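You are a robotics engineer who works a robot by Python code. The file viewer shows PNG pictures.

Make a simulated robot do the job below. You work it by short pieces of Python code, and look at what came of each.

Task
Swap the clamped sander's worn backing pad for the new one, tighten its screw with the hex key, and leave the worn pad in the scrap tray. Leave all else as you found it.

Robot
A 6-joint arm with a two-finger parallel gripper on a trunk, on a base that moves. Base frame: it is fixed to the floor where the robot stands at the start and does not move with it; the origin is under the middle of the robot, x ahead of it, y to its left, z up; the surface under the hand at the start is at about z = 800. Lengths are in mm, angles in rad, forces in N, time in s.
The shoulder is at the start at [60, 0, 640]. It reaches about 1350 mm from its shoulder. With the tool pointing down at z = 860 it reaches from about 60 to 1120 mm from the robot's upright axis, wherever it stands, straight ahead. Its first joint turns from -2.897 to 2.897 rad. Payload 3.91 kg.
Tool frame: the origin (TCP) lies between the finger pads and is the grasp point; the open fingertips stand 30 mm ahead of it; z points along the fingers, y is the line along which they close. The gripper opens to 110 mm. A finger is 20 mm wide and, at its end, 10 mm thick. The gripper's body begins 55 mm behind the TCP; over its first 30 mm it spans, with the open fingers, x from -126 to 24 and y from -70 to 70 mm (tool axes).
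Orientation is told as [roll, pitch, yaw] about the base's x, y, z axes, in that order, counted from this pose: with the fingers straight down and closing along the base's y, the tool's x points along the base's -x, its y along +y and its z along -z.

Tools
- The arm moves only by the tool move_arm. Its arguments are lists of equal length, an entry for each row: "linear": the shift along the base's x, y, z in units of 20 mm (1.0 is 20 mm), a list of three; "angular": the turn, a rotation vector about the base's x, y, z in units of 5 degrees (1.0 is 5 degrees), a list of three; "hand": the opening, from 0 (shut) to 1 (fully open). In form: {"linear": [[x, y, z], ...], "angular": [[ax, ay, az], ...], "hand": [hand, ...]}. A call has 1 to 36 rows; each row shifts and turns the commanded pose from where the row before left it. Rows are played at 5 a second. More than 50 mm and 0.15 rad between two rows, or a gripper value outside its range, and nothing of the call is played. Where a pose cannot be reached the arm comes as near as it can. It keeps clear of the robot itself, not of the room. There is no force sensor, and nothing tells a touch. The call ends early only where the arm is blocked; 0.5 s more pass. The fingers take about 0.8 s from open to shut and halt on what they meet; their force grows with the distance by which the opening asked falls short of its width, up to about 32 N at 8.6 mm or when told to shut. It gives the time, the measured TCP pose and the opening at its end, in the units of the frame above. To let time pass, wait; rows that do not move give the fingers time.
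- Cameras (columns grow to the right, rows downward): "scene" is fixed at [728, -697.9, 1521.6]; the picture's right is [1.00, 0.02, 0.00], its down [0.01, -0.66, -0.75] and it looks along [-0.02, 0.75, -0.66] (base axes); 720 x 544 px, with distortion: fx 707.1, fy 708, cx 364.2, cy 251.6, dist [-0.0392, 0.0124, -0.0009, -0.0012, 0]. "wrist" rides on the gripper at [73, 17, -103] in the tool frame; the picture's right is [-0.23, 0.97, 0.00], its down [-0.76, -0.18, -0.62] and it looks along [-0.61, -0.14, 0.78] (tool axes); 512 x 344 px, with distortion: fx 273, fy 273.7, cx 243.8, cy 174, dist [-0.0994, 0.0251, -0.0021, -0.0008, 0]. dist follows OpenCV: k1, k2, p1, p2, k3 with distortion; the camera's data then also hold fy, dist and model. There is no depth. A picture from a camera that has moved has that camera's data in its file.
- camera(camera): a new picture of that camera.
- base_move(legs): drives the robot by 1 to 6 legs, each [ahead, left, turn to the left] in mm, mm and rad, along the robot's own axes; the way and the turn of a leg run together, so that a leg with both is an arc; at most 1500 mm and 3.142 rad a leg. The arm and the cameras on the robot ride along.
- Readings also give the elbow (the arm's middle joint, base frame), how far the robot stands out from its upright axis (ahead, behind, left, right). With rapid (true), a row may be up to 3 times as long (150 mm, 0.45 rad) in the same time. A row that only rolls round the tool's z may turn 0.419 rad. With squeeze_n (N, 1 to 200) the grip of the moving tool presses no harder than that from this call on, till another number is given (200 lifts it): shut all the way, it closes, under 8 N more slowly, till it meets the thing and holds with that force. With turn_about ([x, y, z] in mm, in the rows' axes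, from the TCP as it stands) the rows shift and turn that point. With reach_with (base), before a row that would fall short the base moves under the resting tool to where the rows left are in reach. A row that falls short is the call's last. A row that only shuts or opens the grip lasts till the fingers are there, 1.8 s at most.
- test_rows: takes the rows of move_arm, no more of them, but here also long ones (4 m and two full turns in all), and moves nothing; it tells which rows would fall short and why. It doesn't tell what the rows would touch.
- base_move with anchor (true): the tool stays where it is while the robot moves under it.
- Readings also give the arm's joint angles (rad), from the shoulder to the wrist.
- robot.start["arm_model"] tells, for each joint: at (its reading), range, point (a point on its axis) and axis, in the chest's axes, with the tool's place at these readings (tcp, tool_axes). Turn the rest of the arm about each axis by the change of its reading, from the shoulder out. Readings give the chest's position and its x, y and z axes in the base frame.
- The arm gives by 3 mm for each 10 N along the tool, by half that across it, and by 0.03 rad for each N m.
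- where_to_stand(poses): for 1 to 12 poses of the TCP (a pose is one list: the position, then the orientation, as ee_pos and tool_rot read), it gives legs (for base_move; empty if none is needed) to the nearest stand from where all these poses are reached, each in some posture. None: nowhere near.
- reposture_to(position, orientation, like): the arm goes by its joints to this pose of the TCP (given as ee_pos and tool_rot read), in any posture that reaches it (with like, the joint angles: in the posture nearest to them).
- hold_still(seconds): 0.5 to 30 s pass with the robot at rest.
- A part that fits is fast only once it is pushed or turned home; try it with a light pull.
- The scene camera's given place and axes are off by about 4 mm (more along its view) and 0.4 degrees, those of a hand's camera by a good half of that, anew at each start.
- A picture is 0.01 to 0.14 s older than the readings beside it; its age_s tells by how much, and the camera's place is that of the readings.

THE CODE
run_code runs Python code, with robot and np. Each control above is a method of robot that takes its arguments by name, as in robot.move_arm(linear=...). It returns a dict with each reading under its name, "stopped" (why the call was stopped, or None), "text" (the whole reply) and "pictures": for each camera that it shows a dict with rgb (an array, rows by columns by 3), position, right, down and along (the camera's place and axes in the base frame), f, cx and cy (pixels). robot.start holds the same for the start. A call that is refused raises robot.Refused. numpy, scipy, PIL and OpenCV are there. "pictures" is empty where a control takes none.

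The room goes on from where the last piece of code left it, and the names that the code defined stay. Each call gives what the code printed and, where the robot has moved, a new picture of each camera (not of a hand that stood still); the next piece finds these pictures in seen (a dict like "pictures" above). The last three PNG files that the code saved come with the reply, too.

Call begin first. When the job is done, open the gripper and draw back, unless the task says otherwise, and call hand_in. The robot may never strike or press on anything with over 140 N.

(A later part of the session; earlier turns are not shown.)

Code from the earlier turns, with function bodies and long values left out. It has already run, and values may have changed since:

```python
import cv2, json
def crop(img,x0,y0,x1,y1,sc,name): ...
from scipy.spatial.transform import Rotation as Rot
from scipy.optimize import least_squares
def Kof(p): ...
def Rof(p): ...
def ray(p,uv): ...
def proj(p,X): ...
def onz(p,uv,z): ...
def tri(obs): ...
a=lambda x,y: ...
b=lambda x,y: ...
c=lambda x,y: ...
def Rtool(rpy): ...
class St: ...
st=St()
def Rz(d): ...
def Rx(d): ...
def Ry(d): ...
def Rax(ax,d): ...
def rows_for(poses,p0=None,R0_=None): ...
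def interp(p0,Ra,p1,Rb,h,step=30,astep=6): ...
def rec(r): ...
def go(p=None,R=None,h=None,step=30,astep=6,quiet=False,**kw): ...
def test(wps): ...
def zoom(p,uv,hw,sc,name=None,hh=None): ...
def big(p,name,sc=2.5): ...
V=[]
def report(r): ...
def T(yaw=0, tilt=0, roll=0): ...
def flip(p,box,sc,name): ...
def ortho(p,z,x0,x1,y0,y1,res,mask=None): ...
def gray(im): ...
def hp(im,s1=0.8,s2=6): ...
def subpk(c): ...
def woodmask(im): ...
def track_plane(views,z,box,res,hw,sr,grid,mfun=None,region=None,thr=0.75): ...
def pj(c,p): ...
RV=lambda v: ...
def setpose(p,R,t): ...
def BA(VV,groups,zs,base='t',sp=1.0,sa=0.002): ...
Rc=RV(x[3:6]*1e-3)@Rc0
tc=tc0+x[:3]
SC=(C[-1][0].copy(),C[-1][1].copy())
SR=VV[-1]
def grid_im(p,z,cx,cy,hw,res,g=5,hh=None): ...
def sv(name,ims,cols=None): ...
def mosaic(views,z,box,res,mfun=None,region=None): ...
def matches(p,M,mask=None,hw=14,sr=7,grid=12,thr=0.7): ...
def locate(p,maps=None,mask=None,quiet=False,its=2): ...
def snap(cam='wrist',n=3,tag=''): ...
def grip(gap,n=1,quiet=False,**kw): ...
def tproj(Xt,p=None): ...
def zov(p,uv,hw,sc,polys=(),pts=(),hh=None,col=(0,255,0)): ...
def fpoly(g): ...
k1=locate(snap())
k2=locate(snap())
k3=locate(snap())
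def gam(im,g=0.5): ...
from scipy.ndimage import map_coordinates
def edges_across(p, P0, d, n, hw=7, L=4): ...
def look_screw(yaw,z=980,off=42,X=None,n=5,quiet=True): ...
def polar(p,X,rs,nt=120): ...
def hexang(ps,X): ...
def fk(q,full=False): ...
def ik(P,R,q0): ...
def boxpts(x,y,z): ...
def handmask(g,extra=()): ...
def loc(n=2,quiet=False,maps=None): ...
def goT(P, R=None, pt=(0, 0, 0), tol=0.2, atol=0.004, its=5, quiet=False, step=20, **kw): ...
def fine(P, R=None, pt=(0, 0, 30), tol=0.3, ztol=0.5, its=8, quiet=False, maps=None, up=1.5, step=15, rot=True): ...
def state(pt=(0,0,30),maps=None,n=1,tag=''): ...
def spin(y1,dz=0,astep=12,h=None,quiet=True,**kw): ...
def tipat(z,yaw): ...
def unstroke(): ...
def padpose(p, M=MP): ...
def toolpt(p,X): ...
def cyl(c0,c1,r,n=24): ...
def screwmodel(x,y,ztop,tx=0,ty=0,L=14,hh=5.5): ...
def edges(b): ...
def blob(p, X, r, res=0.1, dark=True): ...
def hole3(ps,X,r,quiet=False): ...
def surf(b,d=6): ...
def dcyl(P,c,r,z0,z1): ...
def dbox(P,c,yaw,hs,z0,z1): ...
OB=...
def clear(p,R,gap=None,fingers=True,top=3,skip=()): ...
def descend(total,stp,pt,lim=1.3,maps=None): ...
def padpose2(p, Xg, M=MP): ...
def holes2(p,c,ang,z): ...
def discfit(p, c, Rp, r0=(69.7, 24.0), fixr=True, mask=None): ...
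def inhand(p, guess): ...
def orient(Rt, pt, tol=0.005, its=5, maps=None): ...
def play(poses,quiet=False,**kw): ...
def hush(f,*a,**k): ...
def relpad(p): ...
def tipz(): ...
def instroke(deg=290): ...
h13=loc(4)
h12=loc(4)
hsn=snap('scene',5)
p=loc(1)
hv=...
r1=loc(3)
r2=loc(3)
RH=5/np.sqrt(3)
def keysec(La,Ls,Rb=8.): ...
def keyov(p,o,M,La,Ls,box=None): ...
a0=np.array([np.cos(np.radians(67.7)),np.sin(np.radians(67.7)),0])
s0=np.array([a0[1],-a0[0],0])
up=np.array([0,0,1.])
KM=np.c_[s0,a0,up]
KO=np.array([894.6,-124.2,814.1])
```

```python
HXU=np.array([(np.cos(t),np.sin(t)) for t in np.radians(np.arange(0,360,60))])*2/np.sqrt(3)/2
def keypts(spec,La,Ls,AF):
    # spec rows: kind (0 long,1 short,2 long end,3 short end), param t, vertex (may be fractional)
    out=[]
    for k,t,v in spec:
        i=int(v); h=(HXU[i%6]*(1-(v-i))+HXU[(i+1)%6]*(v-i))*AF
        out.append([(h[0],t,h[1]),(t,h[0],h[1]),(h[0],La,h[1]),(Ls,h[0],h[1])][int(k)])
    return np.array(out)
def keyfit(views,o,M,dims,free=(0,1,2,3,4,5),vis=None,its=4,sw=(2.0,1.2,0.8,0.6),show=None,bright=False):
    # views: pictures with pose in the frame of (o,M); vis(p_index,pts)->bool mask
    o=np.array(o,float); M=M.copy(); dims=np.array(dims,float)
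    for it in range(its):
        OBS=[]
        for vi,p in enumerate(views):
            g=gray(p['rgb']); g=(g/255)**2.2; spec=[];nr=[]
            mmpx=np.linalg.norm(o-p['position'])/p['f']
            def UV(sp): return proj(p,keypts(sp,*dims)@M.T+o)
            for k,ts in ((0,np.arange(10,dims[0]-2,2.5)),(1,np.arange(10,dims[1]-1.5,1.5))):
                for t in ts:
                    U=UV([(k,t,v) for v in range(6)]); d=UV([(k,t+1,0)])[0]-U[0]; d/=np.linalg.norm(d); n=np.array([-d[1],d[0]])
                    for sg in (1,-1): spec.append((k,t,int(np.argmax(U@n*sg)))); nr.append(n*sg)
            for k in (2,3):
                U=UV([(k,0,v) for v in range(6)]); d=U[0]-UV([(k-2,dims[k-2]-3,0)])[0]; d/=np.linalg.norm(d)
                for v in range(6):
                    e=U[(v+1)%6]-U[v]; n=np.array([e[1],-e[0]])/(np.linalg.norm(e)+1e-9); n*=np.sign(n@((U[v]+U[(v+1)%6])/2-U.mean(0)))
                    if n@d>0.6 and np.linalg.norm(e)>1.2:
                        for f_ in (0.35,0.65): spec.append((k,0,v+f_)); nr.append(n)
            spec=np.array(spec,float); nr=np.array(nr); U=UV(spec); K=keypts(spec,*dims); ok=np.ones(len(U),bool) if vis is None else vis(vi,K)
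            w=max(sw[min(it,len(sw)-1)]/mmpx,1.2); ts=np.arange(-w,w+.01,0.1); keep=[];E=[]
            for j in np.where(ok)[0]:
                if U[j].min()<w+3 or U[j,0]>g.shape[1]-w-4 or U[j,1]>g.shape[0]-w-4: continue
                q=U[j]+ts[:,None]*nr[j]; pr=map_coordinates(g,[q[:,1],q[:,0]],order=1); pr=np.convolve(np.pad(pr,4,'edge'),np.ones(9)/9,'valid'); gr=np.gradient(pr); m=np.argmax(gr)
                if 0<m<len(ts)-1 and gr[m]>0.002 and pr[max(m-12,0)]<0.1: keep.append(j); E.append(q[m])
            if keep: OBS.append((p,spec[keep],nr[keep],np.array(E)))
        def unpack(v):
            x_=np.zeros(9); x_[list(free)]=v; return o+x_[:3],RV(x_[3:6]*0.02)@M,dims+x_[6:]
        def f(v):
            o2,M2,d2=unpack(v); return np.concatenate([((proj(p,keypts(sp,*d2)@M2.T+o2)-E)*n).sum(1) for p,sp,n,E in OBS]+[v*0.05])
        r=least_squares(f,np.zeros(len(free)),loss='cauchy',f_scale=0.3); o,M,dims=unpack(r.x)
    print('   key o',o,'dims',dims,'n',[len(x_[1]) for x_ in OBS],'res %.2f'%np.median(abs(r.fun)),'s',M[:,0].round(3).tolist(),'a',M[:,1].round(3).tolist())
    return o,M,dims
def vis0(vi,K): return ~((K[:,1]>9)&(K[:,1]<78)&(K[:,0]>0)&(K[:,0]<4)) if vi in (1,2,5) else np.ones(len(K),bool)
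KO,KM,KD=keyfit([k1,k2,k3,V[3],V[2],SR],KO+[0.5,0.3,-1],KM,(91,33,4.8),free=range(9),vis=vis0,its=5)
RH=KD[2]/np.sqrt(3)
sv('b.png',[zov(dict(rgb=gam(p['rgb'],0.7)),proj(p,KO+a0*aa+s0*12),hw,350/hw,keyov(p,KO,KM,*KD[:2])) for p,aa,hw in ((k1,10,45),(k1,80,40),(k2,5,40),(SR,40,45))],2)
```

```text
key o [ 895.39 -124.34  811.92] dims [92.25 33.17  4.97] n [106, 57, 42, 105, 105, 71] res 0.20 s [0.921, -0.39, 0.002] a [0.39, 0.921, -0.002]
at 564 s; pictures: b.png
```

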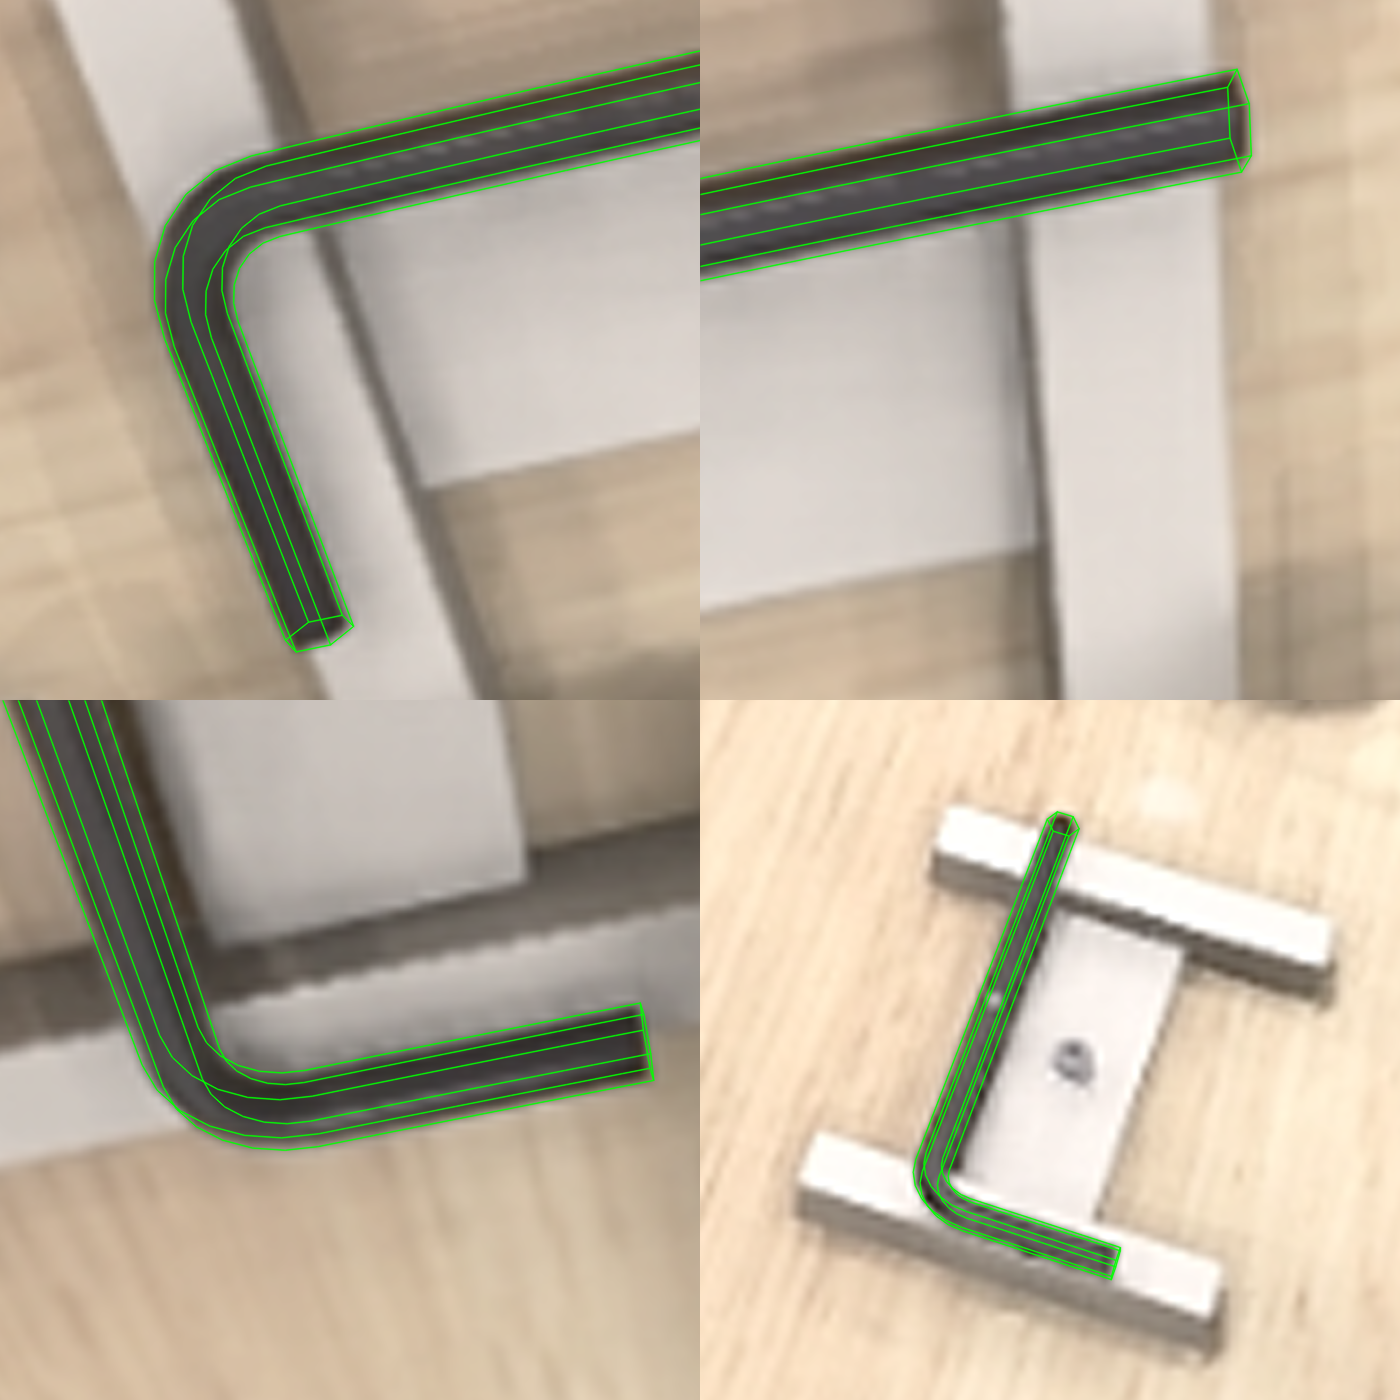

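```python
KD=np.array([92.1,33.0,4.97]); aK=KM[:,1].copy(); aK[2]=0; aK/=np.linalg.norm(aK); sK=np.array([aK[1],-aK[0],0]); KM0=np.c_[sK,aK,up]; KO0=KO.copy()
def frame(x_,z_): x_=np.array(x_,float); z_=np.array(z_,float); return np.c_[x_,np.cross(z_,x_),z_]
# grips, in key axes (s,a,n): rotation and TCP
GA_R=frame([0,-1,0],[0.5,0,-0.866]); GA_p=np.array([0,57,0])+GA_R[:,2]*(3.7-30)
GB_R=frame([0,-1,0],[1,0,0]); GB_p=np.array([17-30,7.3,0])
def keyM(a_,roll):
    s_=np.array([a_[1],-a_[0],0]); c_,n_=np.cos(np.radians(roll)),np.sin(np.radians(roll)); return np.c_[s_*c_-up*n_,a_,up*c_+s_*n_]
LM=keyM(a0,52); LO=np.array([753.7,-37.5,827.1])-a0*27.5-s0*5
OB['npad']=lambda P:np.minimum(dbox(P,(753.7,-37.5),-22.3,(34.5,5.5),800,824.4),dbox(P,(776.2,17.5),-22.3,(34.5,5.5),800,824.4))
OB['krest']=lambda P:np.minimum(np.minimum(dbox(P,(909.5,-125.5),-22.5,(34,5.5),800,809.6),dbox(P,(940.5,-52),-22.5,(34,5.5),800,809.6)),dbox(P,(923,-89),-22.5,(10,36),800,803))
P1,R1=KO0+KM0@GA_p,KM0@GA_R; P2,R2=LO+LM@GA_p,LM@GA_R; P3,R3=LO+LM@GB_p,LM@GB_R
for P_,R_ in ((P1,R1),(P2,R2),(P3,R3)): print(P_,R_[:,2],clear(P_,R_,9,top=5),ik(P_,R_,st.last['joint angles']))
print(test([(P1-R1[:,2]*80,R1),(P1,R1),(P1+[0,0,100],R1),(P2+[0,0,100],R2),(P2,R2),(P2-R2[:,2]*80,R2),(P3-R3[:,2]*80,R3),(P3,R3)]))
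```

```text
[905.53 -66.73 834.69] [ 0.46 -0.2  -0.87] [(1.6, 'fing', 'table'), (4.9, 'fing', 'krest'), (28.4, 'cam', 'spad'), (46.0, 'camarm', 'spad'), (46.6, 'body', 'npad')] (array([ 0.03,  0.32,  0.  ,  1.66, -0.29,  0.69, -1.03]), np.float64(4.207975666118853e-06))
[769.38 -12.05 851.48] [-0.35  0.14 -0.93] [(14.0, 'fing', 'npad'), (18.5, 'fing', 'table'), (24.1, 'cam', 'spad'), (44.2, 'camarm', 'spad'), (48.7, 'cam', 'sander')] (array([ 0.05,  0.35,  0.  ,  1.55,  0.12,  1.6 , -1.25]), np.float64(0.0001304157363933275))
[734.   -51.25 837.34] [ 0.57 -0.23 -0.79] [(3.7, 'fing', 'npad'), (4.9, 'fing', 'table'), (33.8, 'cam', 'spad'), (44.1, 'body', 'table'), (52.0, 'body', 'npad')] (array([ 0.  ,  0.02,  0.  ,  2.07, -0.53,  0.48, -0.79]), np.float64(6.266646517762095e-05))
every row is in reach
at 564 s; pictures: scene, wrist
```

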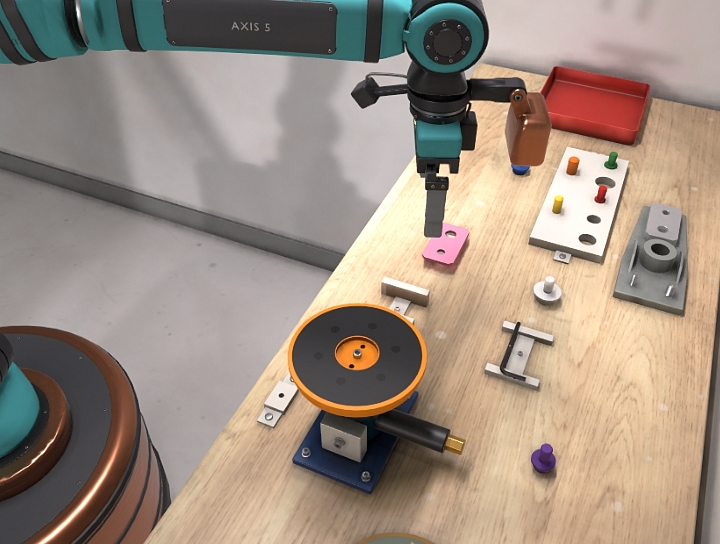

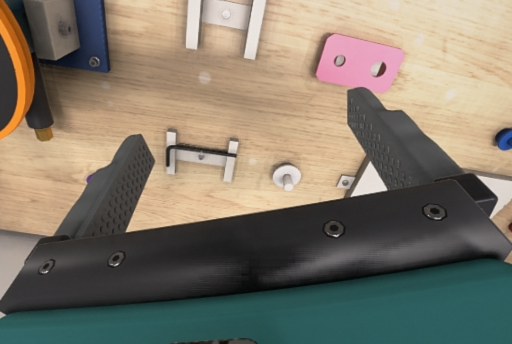

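```python
def gos(p,R=None,mn=10,gap=None,fingers=True,step=25,astep=6,quiet=True):
    R=st.R if R is None else R; p=np.array(p,float)
    w=min((clear(q+st.off,Q,gap,fingers,1)[0] for q,Q,_ in interp(st.p,st.R,p,R,0,12,5)),key=lambda t:t[0])
    if w[0]<mn: raise RuntimeError('too near: %s'%(w,))
    print('  path clearance',w); return go(p,R,step=step,astep=astep,quiet=quiet)
st.off=np.array([1,0,4.5]); grip(9,4,True)
gos(P1+[0,0,130],R1); gos(P1-R1[:,2]*40-st.off,R1); FT=np.array([0,0,30.])
orient(R1,FT,0.006)
p=fine(P1+R1[:,2]*(30-12),None,tol=0.5,ztol=0.5); p=loc(3)
sv('a.png',[zov(dict(rgb=gam(p['rgb'],0.7)),(244,120),110,4,keyov(p,KO0,KM0,*KD[:2]))])
```

```text
path clearance (94.7, 'cam', 'spad')
  path clearance (27.5, 'cam', 'spad')
  orient 0 [-2.01 -0.38 -0.16]
  fine 7 err [ 0.68  0.73 -0.95] mrad [-1.69  0.69 -0.56] n 260 off [0.78 1.56 5.21]
  loc 366 [260] px 0.07 P [900.65 -63.62 844.18] -cmd [0.74 1.59 5.26] [-1.64  0.78 -0.42] sd [0.1  0.07 0.13]
at 578 s; pictures: scene, wrist, a.png
```

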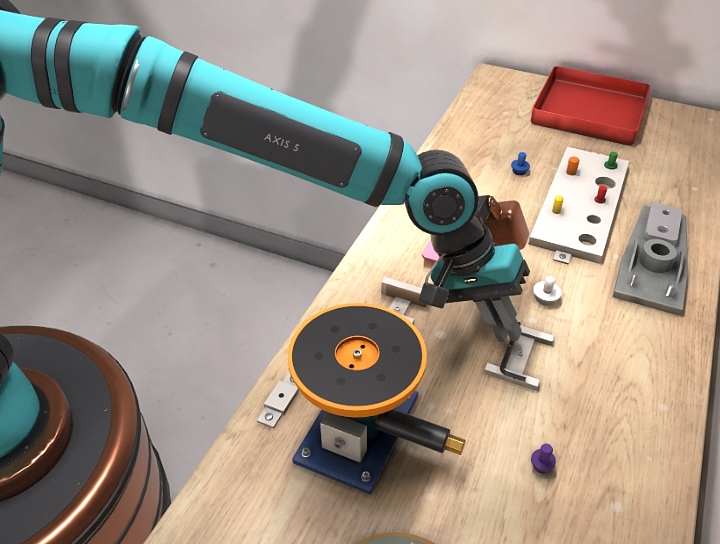

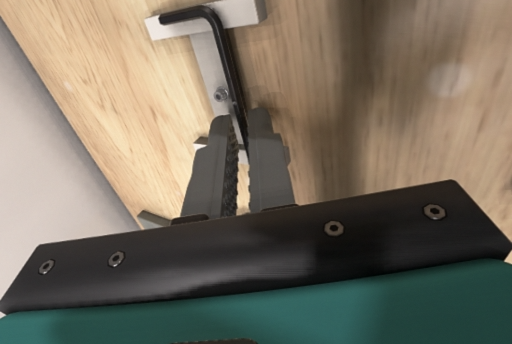

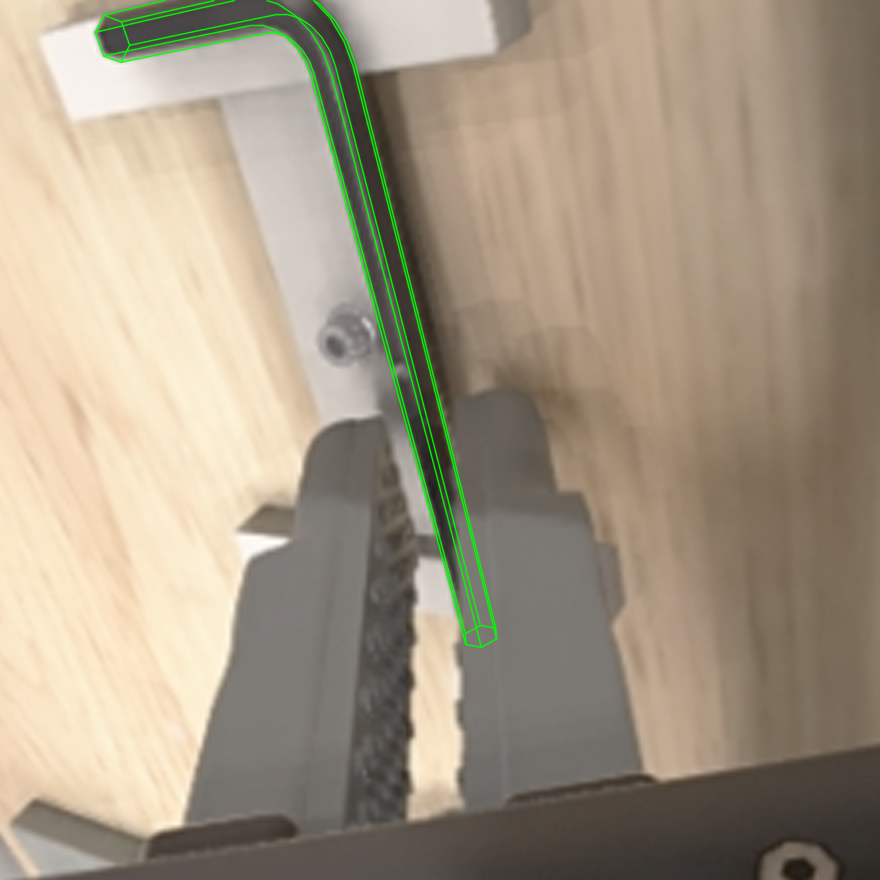

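```python
def fine(P,R=None,pt=(0,0,30),tol=0.3,ztol=0.5,its=12,quiet=False,maps=None,up=1.5,step=15,err=None,updir=(0,0,1)):
    P=np.array(P,float); pt=np.array(pt,float); R=st.R if R is None else R; off=st.off.copy(); ud=np.array(updir,float)*up
    for i in range(its):
        q=P-R@pt-off
        if i>0 and np.linalg.norm(q-st.p)<1.3: play([(q+ud,R,st.h),(q+ud,R,st.h),(q,R,st.h)],True)
        else: go(q,R,step=step,quiet=True)
        p=loc(n=1,quiet=True,maps=maps); e=p['P']+p['R']@pt-P
        if err: e=err(p,e)
        off=off+e*(0.8 if i==0 else 0.45)
        if np.hypot(*e[:2])<tol and abs(e[2])<ztol: break
    st.off=e+P-(st.p+R@pt)
    if not quiet: print('  fine',i,'err',e,'mrad',Rot.from_matrix(p['R']@R.T).as_rotvec()*1e3,'n',p['n'],'off',st.off)
    return p
FT=np.array([0,0.3,30.])
fine(P1+R1[:,2]*(30-7.5),None,FT,tol=0.6,ztol=0.6,updir=-R1[:,2])
p=fine(P1+R1[:,2]*30,None,FT,tol=0.5,ztol=0.4,updir=-R1[:,2],step=3)
grip(0,4); pa=state(FT,n=3)
go(st.p+[0,0,12],step=3,quiet=True); pb=state(FT,n=3)
def toolview(p): q=dict(p); setpose(q,Rc,tc); return q
kA=(GA_R.T@(-GA_p)+[0,0.3,0],GA_R.T)
sv('a.png',[zov(dict(rgb=gam(p['rgb'],0.7)),(224,90),90,4,keyov(toolview(p),*kA,*KD[:2])) for p in (pa,pb)])
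```

```text
fine 2 err [ 0.52 -0.12 -0.14] mrad [-1.68  1.03 -0.66] n 254 off [0.78 0.54 5.25]
  fine 0 err [-0.08 -0.11 -0.29] mrad [-1.26  0.62 -0.32] n 253 off [0.71 0.42 4.96]
t 582.4 pos [906.5 -66.9 833.3] err [1.52 0.47 3.71] aerr [ 0.04 -0.04 -0.11] gap 3.9 q [0.037, 0.314, 0.0, 1.663, -0.286, 0.686, -1.026] 
 pt [919.03 -72.81 808.52] dev [-0.23 -0.11  0.09] mrad [-1.23  0.59  0.33] gap 3.9 n 260
 pt [918.9  -72.27 820.86] dev [-0.36  0.43  0.44] mrad [-1.18  1.41 -0.04] gap 3.9 n 258
at 584 s; pictures: scene, wrist, a.png
```

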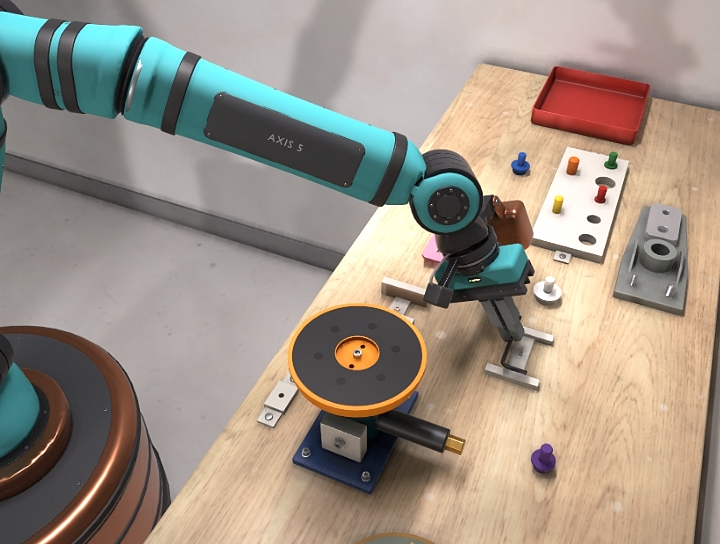

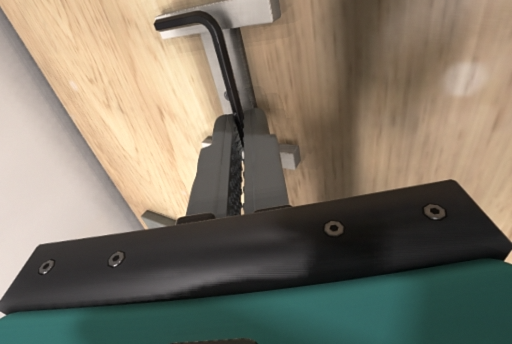

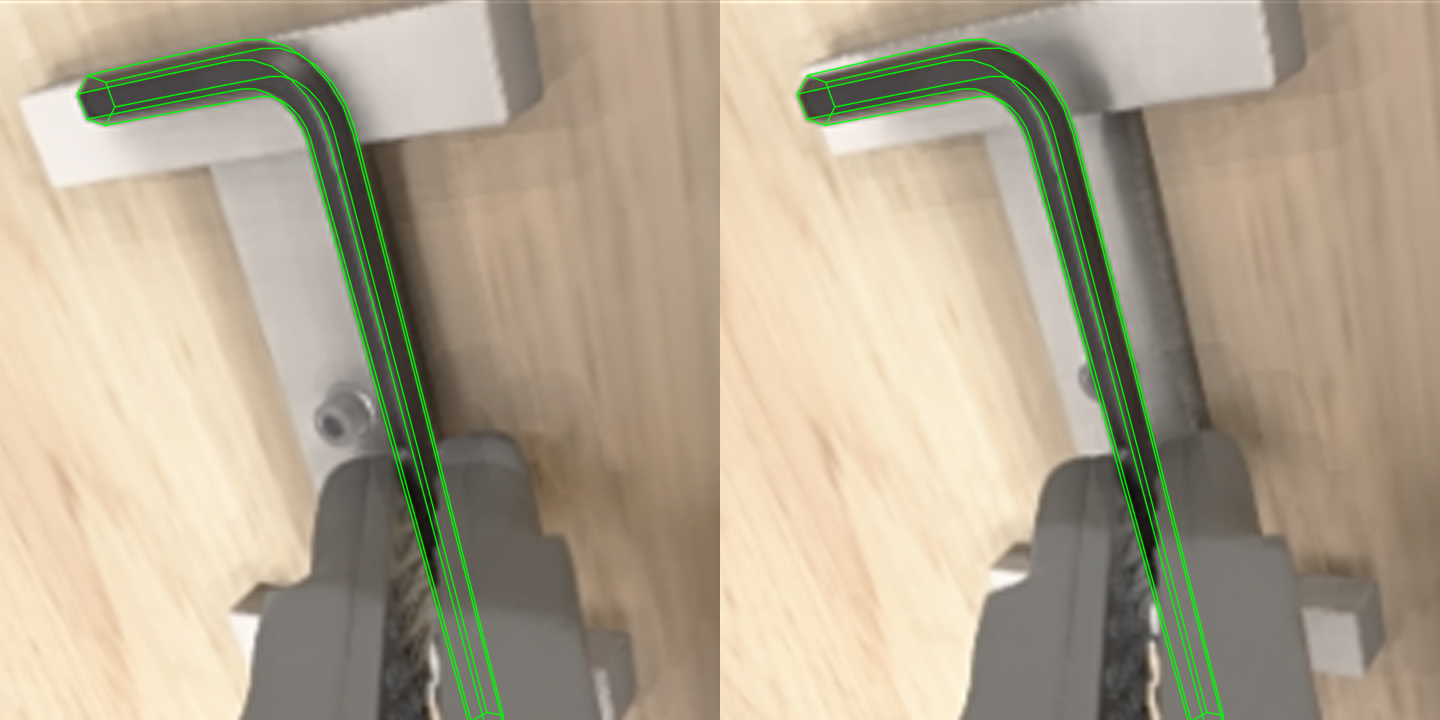

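```python
gos(st.p+[0,0,90],mn=5); gos(P2+[0,0,90],R2); gos(P2+[0,0,25]-st.off,R2)
KP=kA[0]+kA[1]@[0,45,0]   # a point on the long leg, in the tool
orient(R2,KP,0.006)
fine(LO+a0*45+[0,0,5],None,KP,tol=0.8,ztol=0.8)
p=fine(LO+a0*45+[0,0,0.6],None,KP,tol=0.8,ztol=0.4,step=2)
p=loc(3); print('tip low z',(keysec(*KD[:2]).reshape(-1,3)@(p['R']@kA[1]).T+p['P']+p['R']@kA[0])[:,2].min())
sv('a.png',[zov(dict(rgb=gam(p['rgb'],0.7)),(224,90),90,4,keyov(toolview(p),*kA,*KD[:2]))])
```

```text
path clearance (20.6, 'fing', 'krest')
  path clearance (69.3, 'cam', 'spad')
  path clearance (24.7, 'fing', 'npad')
  orient 0 [-1.71  0.01 -1.38]
  fine 1 err [-0.01  0.64  0.79] mrad [-0.35 -2.73 -0.61] n 20 off [1.1  0.31 4.49]
locate: no matches
  fine 4 err [ 0.24  0.25 -0.36] mrad [-0.32 -2.51 -0.62] n 18 off [0.98 0.8  4.31]
  loc 381 [18] px 0.09 P [769.81 -11.94 851.63] -cmd [0.9  0.77 4.34] [-0.35 -2.49 -0.64] sd [0.19 0.23 0.25]
tip low z 799.8100376204845
at 595 s; pictures: scene, wrist, a.png
```

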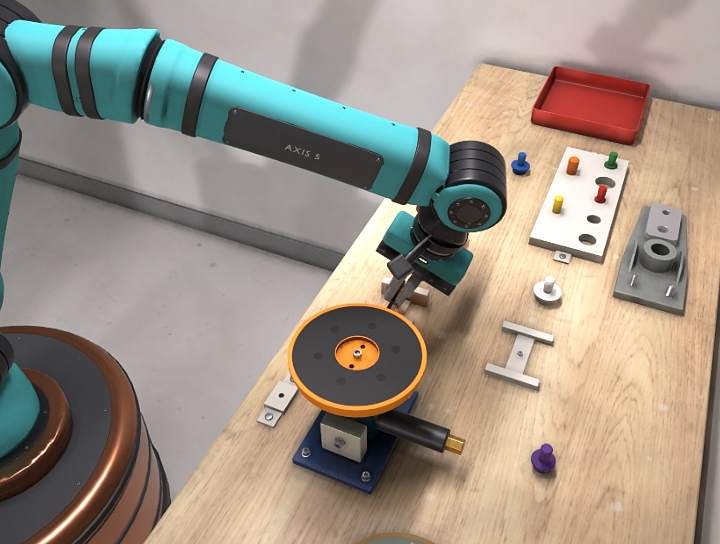

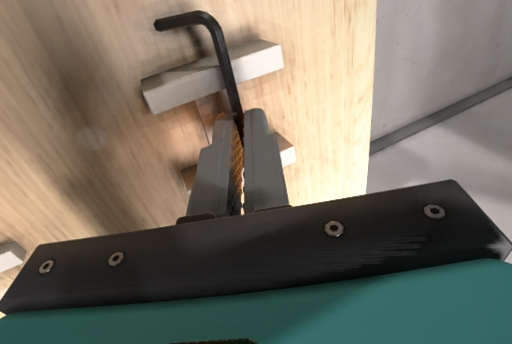

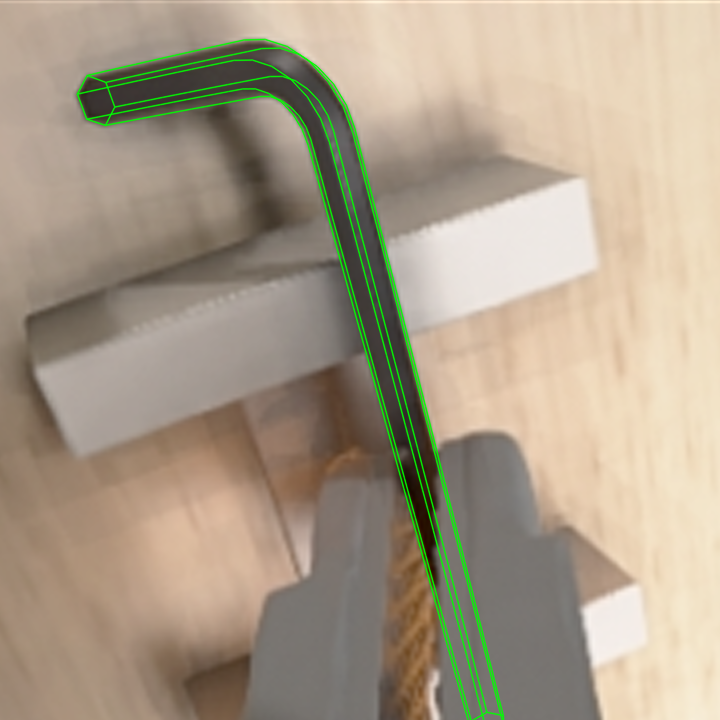

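```python
grip(10,4); pl1=loc(3)
go(st.p-st.R[:,2]*25,step=4,quiet=True); pl2=loc(3)
gos(st.p+[0,0,70],mn=5); pl3=loc(3)
gos(P3-R3[:,2]*90-st.off,R3); pl4=loc(3)
gos(P3-R3[:,2]*40-st.off,R3); pl5=loc(3)
def notfinger(views,o,M):
    def vis(vi,K):
        p=views[vi]; U=proj(p,K@M.T+o).astype(int); m=handmask(p['gap']) if p['cam']=='wrist' else np.full((544,720),255)
        return m[np.clip(U[:,1],0,m.shape[0]-1),np.clip(U[:,0],0,m.shape[1]-1)]>0
    return vis
vs=[pl1,pl2,pl3,pl4,pl5]; LO2,LM2,_=keyfit(vs,LO,LM,KD,vis=notfinger(vs,LO,LM)); print(LO,np.degrees(Rot.from_matrix(LM2@LM.T).as_rotvec()))
sv('a.png',[zov(dict(rgb=gam(p['rgb'],0.7)),proj(p,LO+a0*35),80,3,keyov(p,LO2,LM2,*KD[:2])) for p in vs],3)
```

```text
t 595.7 pos [769.2 -11.7 851.6] err [0.3  1.   4.31] aerr [ 0.01 -0.13 -0.03] gap 9.9 q [0.052, 0.346, 0.0, 1.559, 0.122, 1.595, -1.253] 
  loc 382 [15] px 0.08 P [769.61 -12.04 851.17] -cmd [0.71 0.67 3.88] [-0.14 -2.18 -1.06] sd [0.22 0.38 0.38]
  loc 383 [28] px 0.25 P [778.06 -15.28 875.1 ] -cmd [0.49 0.98 4.62] [ 0.13 -2.16 -1.07] sd [0.18 0.15 0.14]
  path clearance (31.7, 'fing', 'npad')
  loc 384 [121] px 0.12 P [776.8  -15.29 945.04] -cmd [-0.77  0.96  4.57] [-0.08 -3.99  0.37] sd [0.16 0.21 0.18]
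  path clearance (57.9, 'fing', 'npad')
  loc 385 [345] px 0.18 P [682.9  -30.24 909.58] -cmd [1.14 0.79 5.62] [-2.42  0.86 -4.17] sd [0.08 0.09 0.14]
  path clearance (12.2, 'fing', 'npad')
  loc 386 [296] px 0.16 P [710.33 -41.59 869.29] -cmd [0.09 1.12 4.74] [-3.39  2.6  -5.13] sd [0.08 0.07 0.11]
   key o [738.87 -61.02 827.83] dims [92.1  33.    4.97] n [66, 72, 85, 26, 20] res 0.21 s [0.526, -0.229, -0.819] a [0.385, 0.923, -0.01]
[738.64 -61.05 827.1 ] [ 0.59  2.99 -0.37]
at 602 s; pictures: scene, wrist, a.png
```

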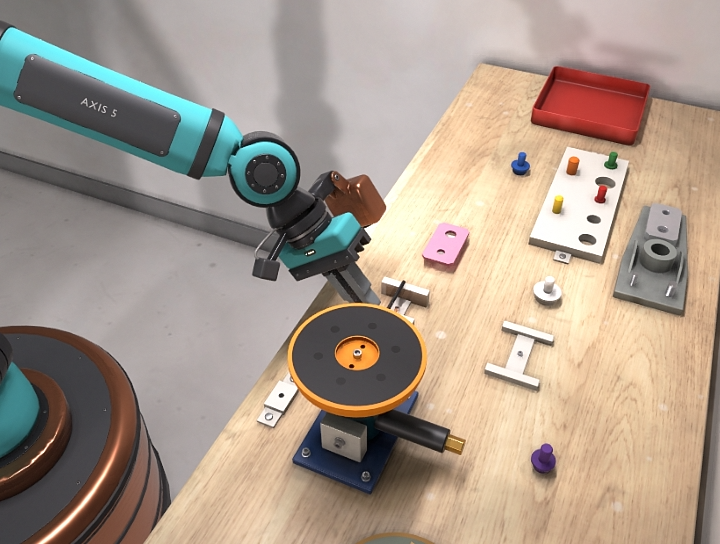

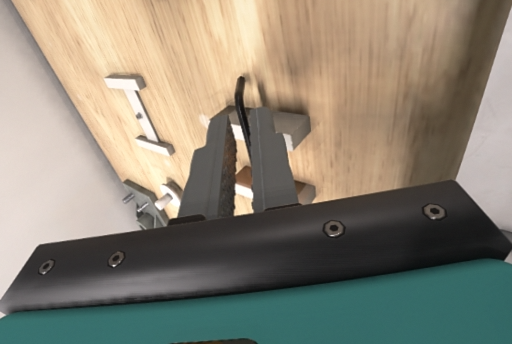

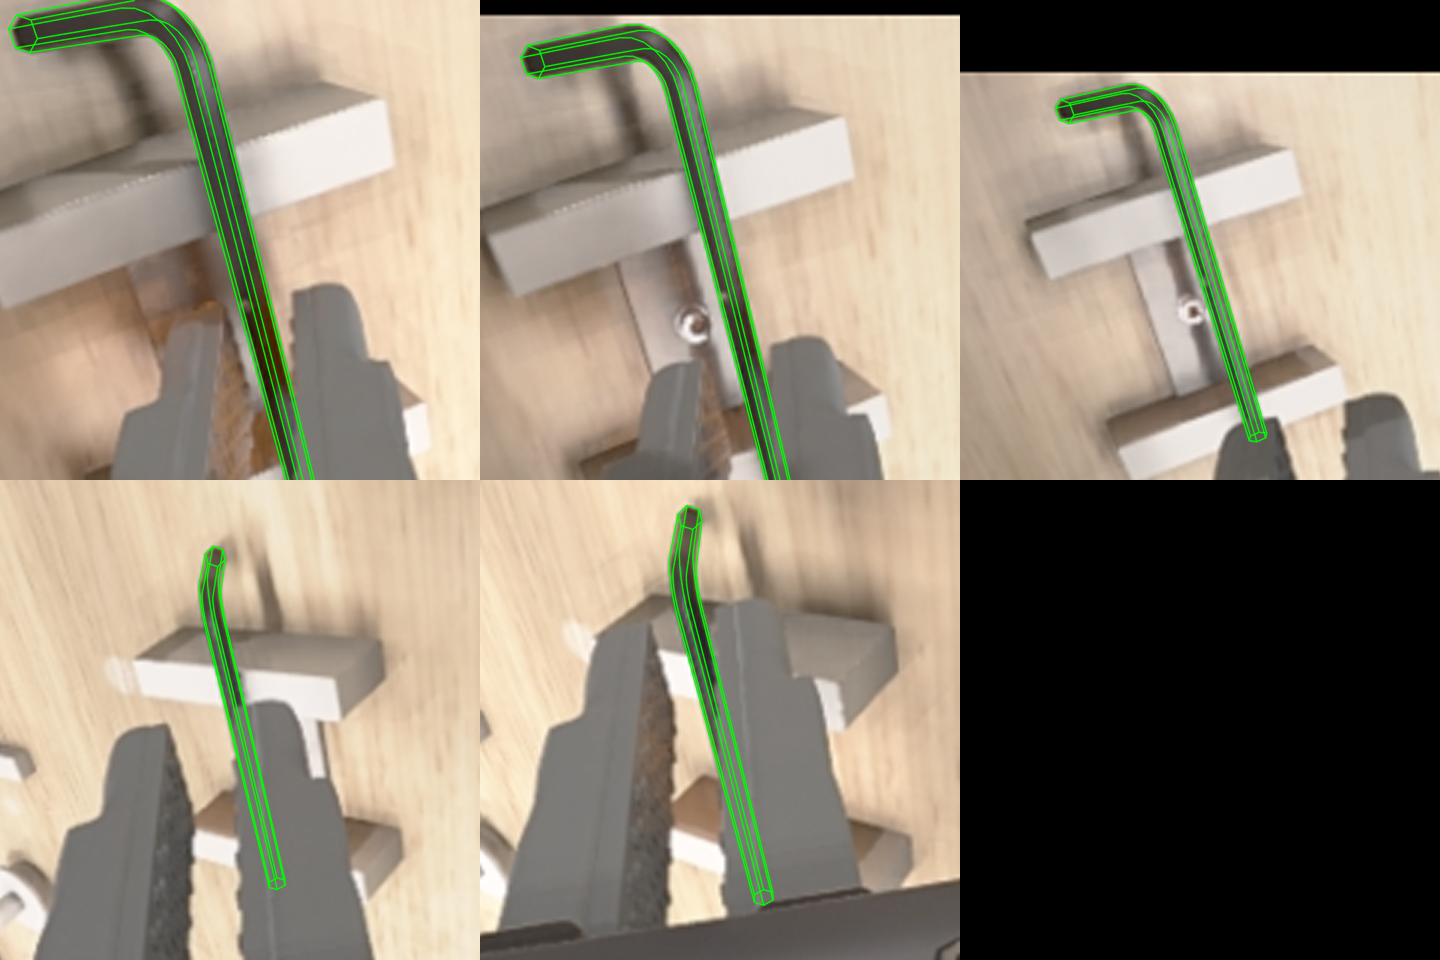

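```python
LM2=keyM(np.r_[LM2[:2,1]/np.linalg.norm(LM2[:2,1]),0],54.7); LO2=LO2-[0,0,0.4]
P3,R3=LO2+LM2@GB_p,LM2@GB_R; print(clear(P3,R3,10,top=3))
go(P3-R3[:,2]*40-st.off,R3,quiet=True); orient(R3,FT,0.005)
fine(P3+R3[:,2]*(30-23),None,FT,tol=0.6,ztol=0.6,updir=-R3[:,2])
fine(P3+R3[:,2]*(30-10),None,FT,tol=0.8,ztol=0.8,updir=-R3[:,2],step=4)
p=fine(P3+R3[:,2]*30,None,FT,tol=0.45,ztol=0.45,updir=-R3[:,2],step=4); pre=loc(3)
grip(0,4); pa=state(FT,n=3)
go(st.p+[0,0,15],step=3,quiet=True); pb=state(FT,n=3)
kB=(pre['R'].T@(LO2-pre['P']),pre['R'].T@LM2); print(kB)
sv('a.png',[zov(dict(rgb=gam(p['rgb'],0.6)),(240,120),35,7,keyov(toolview(p),*kB,*KD[:2])[-1:],hh=60) for p in (pre,pa,pb)])
```

```text
[(3.5, 'fing', 'npad'), (5.0, 'fing', 'table'), (29.9, 'cam', 'spad')]
  orient 1 [-4.55  1.25  1.6 ]
  fine 2 err [ 0.34  0.06 -0.03] mrad [-8.85  0.44  2.94] n 340 off [-0.25  1.21  4.91]
  fine 1 err [ 0.11 -0.18 -0.1 ] mrad [-9.04  0.22  2.86] n 333 off [-0.84  1.07  5.14]
  fine 3 err [-0.16 -0.19  0.05] mrad [-8.79  0.3   2.54] n 300 off [-1.15  0.24  5.38]
  loc 398 [322] px 0.17 P [734.96 -51.58 838.3 ] -cmd [-1.14  0.43  5.31] [-8.92  0.33  2.52] sd [0.14 0.05 0.12]
t 613.1 pos [734.9 -52.2 837. ] err [-1.2  -0.18  4.  ] aerr [-0.1   0.14 -0.3 ] gap 4.2 q [0.01, 0.026, 0.0, 2.047, -0.443, 0.534, -0.859] 
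 pt [749.97 -58.23 813.52] dev [-0.62  0.03 -0.08] mrad [-3.38  0.14 -4.06] gap 4.2 n 319
 pt [750.55 -57.41 827.43] dev [-0.04  0.85 -1.17] mrad [-2.78  1.04 -3.99] gap 4.2 n 365
(array([ 7.15,  0.36, 13.09]), array([[-0., -1.,  0.],
       [-0., -0., -1.],
       [ 1., -0., -0.]]))
at 615 s; pictures: scene, wrist, a.png
```

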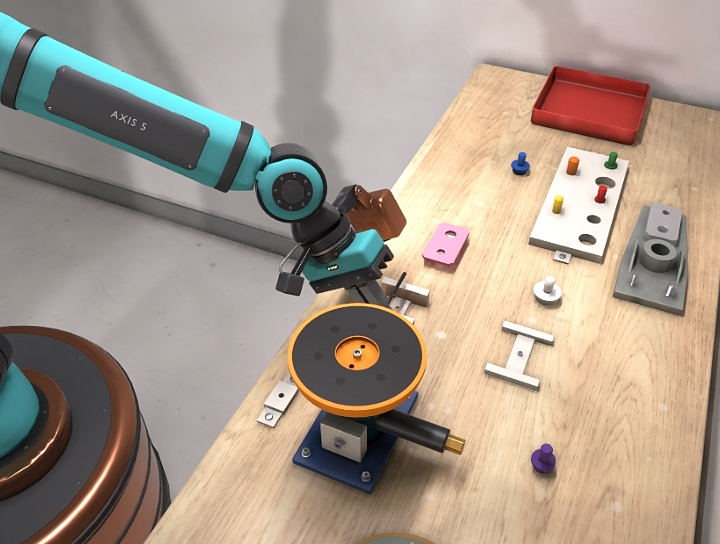

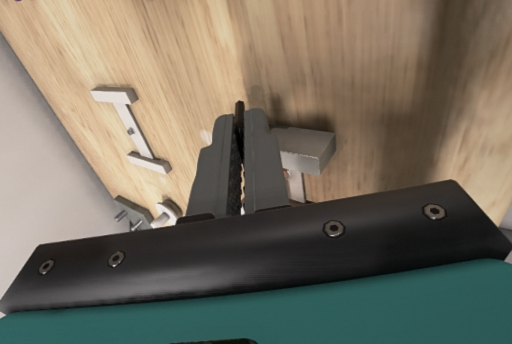

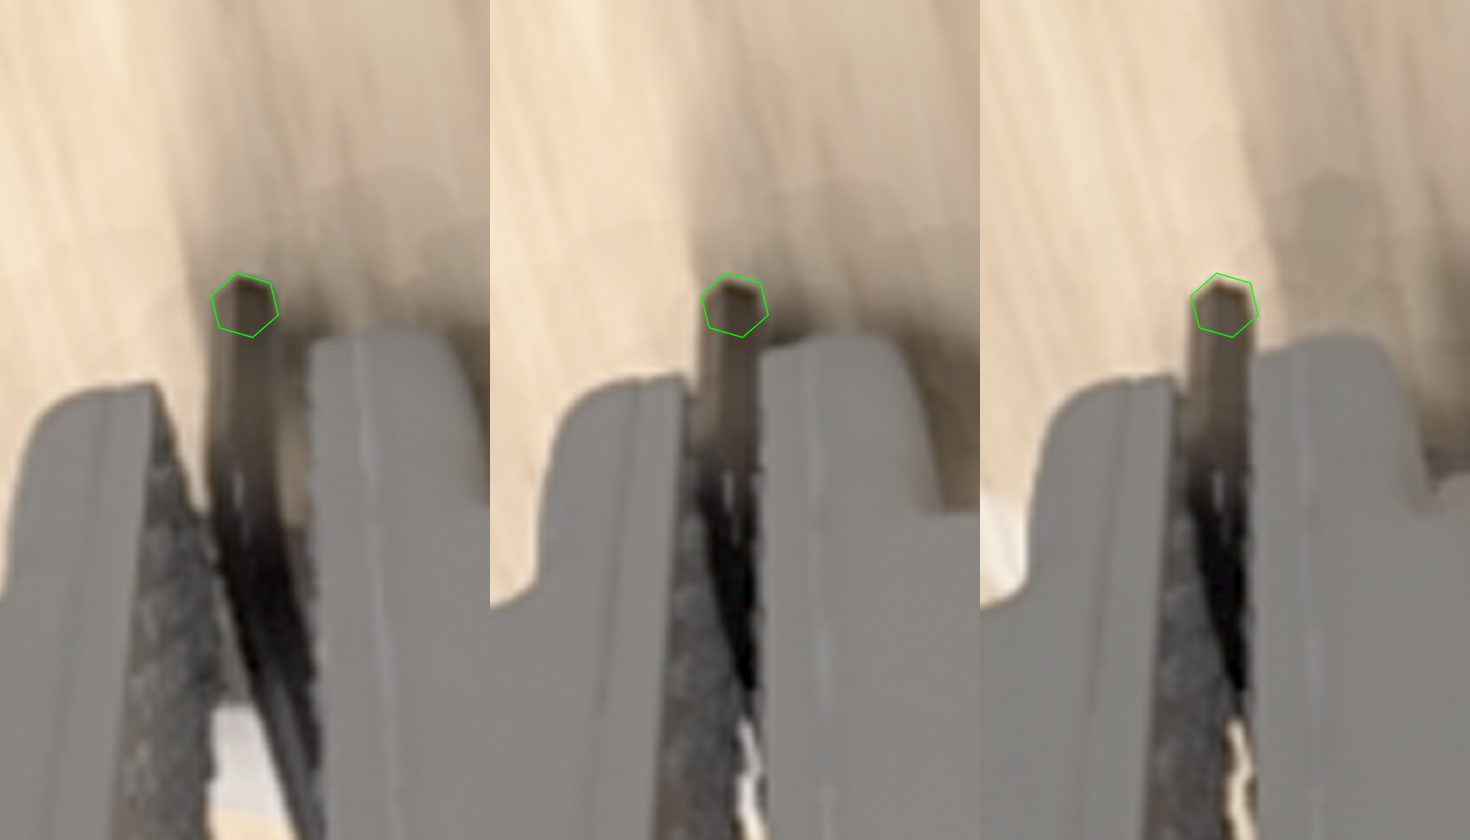

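```python
gos(st.p+[-15,5,60],mn=5); gos([700,-60,1040],T(30,0)); gos([850,-330,1080],Rx(-20)@T(0,0))
st.extra=(boxpts((2,12),(-4,4),(28,48)),boxpts((-90,10),(-4,4),(8,18)))
wa=loc(5); sa=snap('scene',5)
gos([830,-330,1080],Rx(-20)@T(-45,0)); wb=loc(5); sb=snap('scene',5)
def scene_in_tool(q,w):
    z=dict(q); setpose(z,w['R'].T@SC[0],w['R'].T@(SC[1]-w['P'])); return z
vs=[toolview(wa),toolview(wb),scene_in_tool(sa,wa),scene_in_tool(sb,wb)]
sv('a.png',[zov(dict(rgb=gam(p['rgb'],0.7)),proj(p,[-30,0,25]),85,4.2,keyov(p,*kB,*KD[:2])+[proj(p,f_) for f_ in fpoly(4.2)],hh=60) for p in vs[2:]],1)
```

```text
path clearance (9.8, 'fing', 'npad')
  path clearance (60.3, 'fing', 'spad')
  path clearance (82.6, 'fing', 'spad')
  loc 401 [631] px 0.06 P [ 849.24 -328.26 1085.22] -cmd [-0.76  1.74  5.22] [-2.04  6.65  0.83] sd [0.18 0.19 0.14]
  path clearance (144.7, 'fing', 'spad')
  loc 403 [240] px 0.07 P [ 828.49 -327.86 1083.96] -cmd [-1.51  2.14  3.96] [3.19 2.97 2.26] sd [0.29 0.36 0.28]
at 624 s; pictures: scene, wrist, a.png
```

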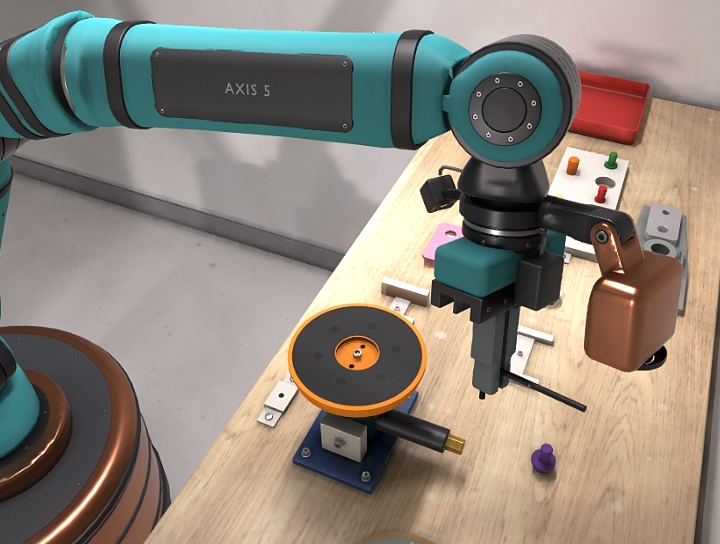

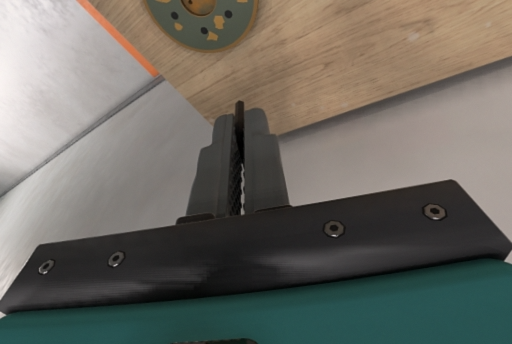

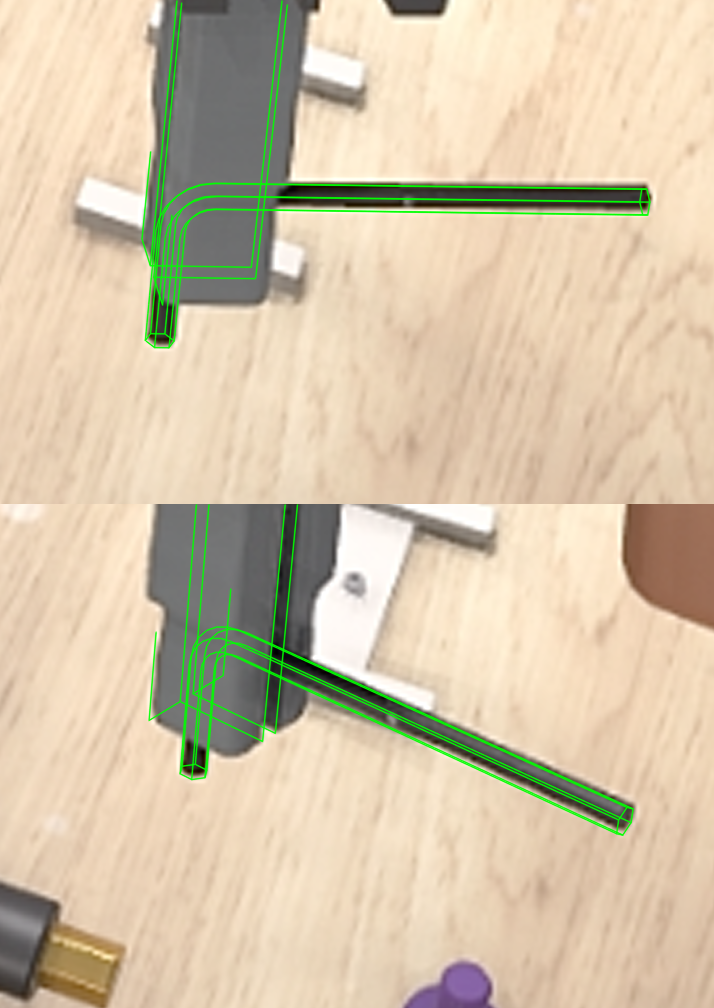

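```python
def visB(vi,K):
    T_=K@kB[1].T+kB[0]
    return (T_[:,2]>34) if vi<2 else ((T_[:,2]>39)|(T_[:,0]<-20))
o_,M_,_=keyfit(vs,*kB,KD,vis=visB,free=(0,1,2,3,4,5),sw=(1,0.8,0.6)); kB=(o_,M_)
KT=kB[0]+kB[1]@[33,0,0]; print('tip',KT,np.degrees(Rot.from_matrix(kB[1]@GB_R).as_rotvec()))
def fixpad(p):
    d=relpad(p); q=dict(p); q['position']=p['position']-d; q['P']=p['P']-d; return q
hvf=[fixpad(p) for p in hv]
m=np.mean([grid_im(p,940.4,714.5,-205.6,7,0.02,0).astype(float) for p in (hvf[0],hvf[2],hvf[3],hvf[5])],0).astype(np.uint8)
def hexw(c,ang,af): return np.array([np.r_[c[:2]+af/np.sqrt(3)*np.array([np.cos(t),np.sin(t)]),c[2]] for t in np.radians(ang+np.arange(0,361,60))])
for r_ in (3.2,4.5,5): cv2.circle(m,(350,349),int(r_/0.02),(0,255,0),1)
sv('b.png',m)
st.yaw=0; gos([760,-230,1030],T(0,0)); spin(138,astep=15)
Rk=Rz(138)@frame([-1,0,0],[0,0,-1])@GB_R.T@kB[1].T
SK=np.array([714.5,-205.6,940.4])
gos(SK+[0,0,20]-Rk@KT-st.off,Rk); orient(Rk,KT,0.005)
padcorr=lambda p,e: e-relpad(p)
p=fine(SK+[0,0,6],None,KT,tol=0.6,ztol=0.8,err=padcorr); p=fixpad(loc(4))
sv('a.png',[zov(dict(rgb=gam(p['rgb'],0.7)),(240,100),25,14,keyov(toolview(p),*kB,*KD[:2])[-1:]+[proj(p,hexw(SK,18,5.3)),proj(p,cyl(SK,SK,4.6)[0])])])
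```

```text
key o [ 7.1   0.45 12.61] dims [92.1  33.    4.97] n [18, 18, 68, 65] res 0.14 s [-0.006, -0.015, 1.0] a [-1.0, 0.001, -0.006]
tip [ 6.89 -0.04 45.61] [ 0.85 -0.36 -0.07]
  path clearance (64.4, 'fing', 'spad')
  path clearance (34.7, 'fing', 'spad')
  orient 1 [-3.34  2.04  4.37]
  fine 1 err [-0.45 -0.2   0.52] mrad [ 0.42 -1.4   0.33] n 168 off [0.13 1.27 4.09]
  loc 409 [171] px 0.06 P [ 709.15 -200.66  992.54] -cmd [-0.1   0.93  4.15] [ 0.45 -1.63  0.25] sd [0.25 0.16 0.06]
at 632 s; pictures: scene, wrist, b.png, a.png
```

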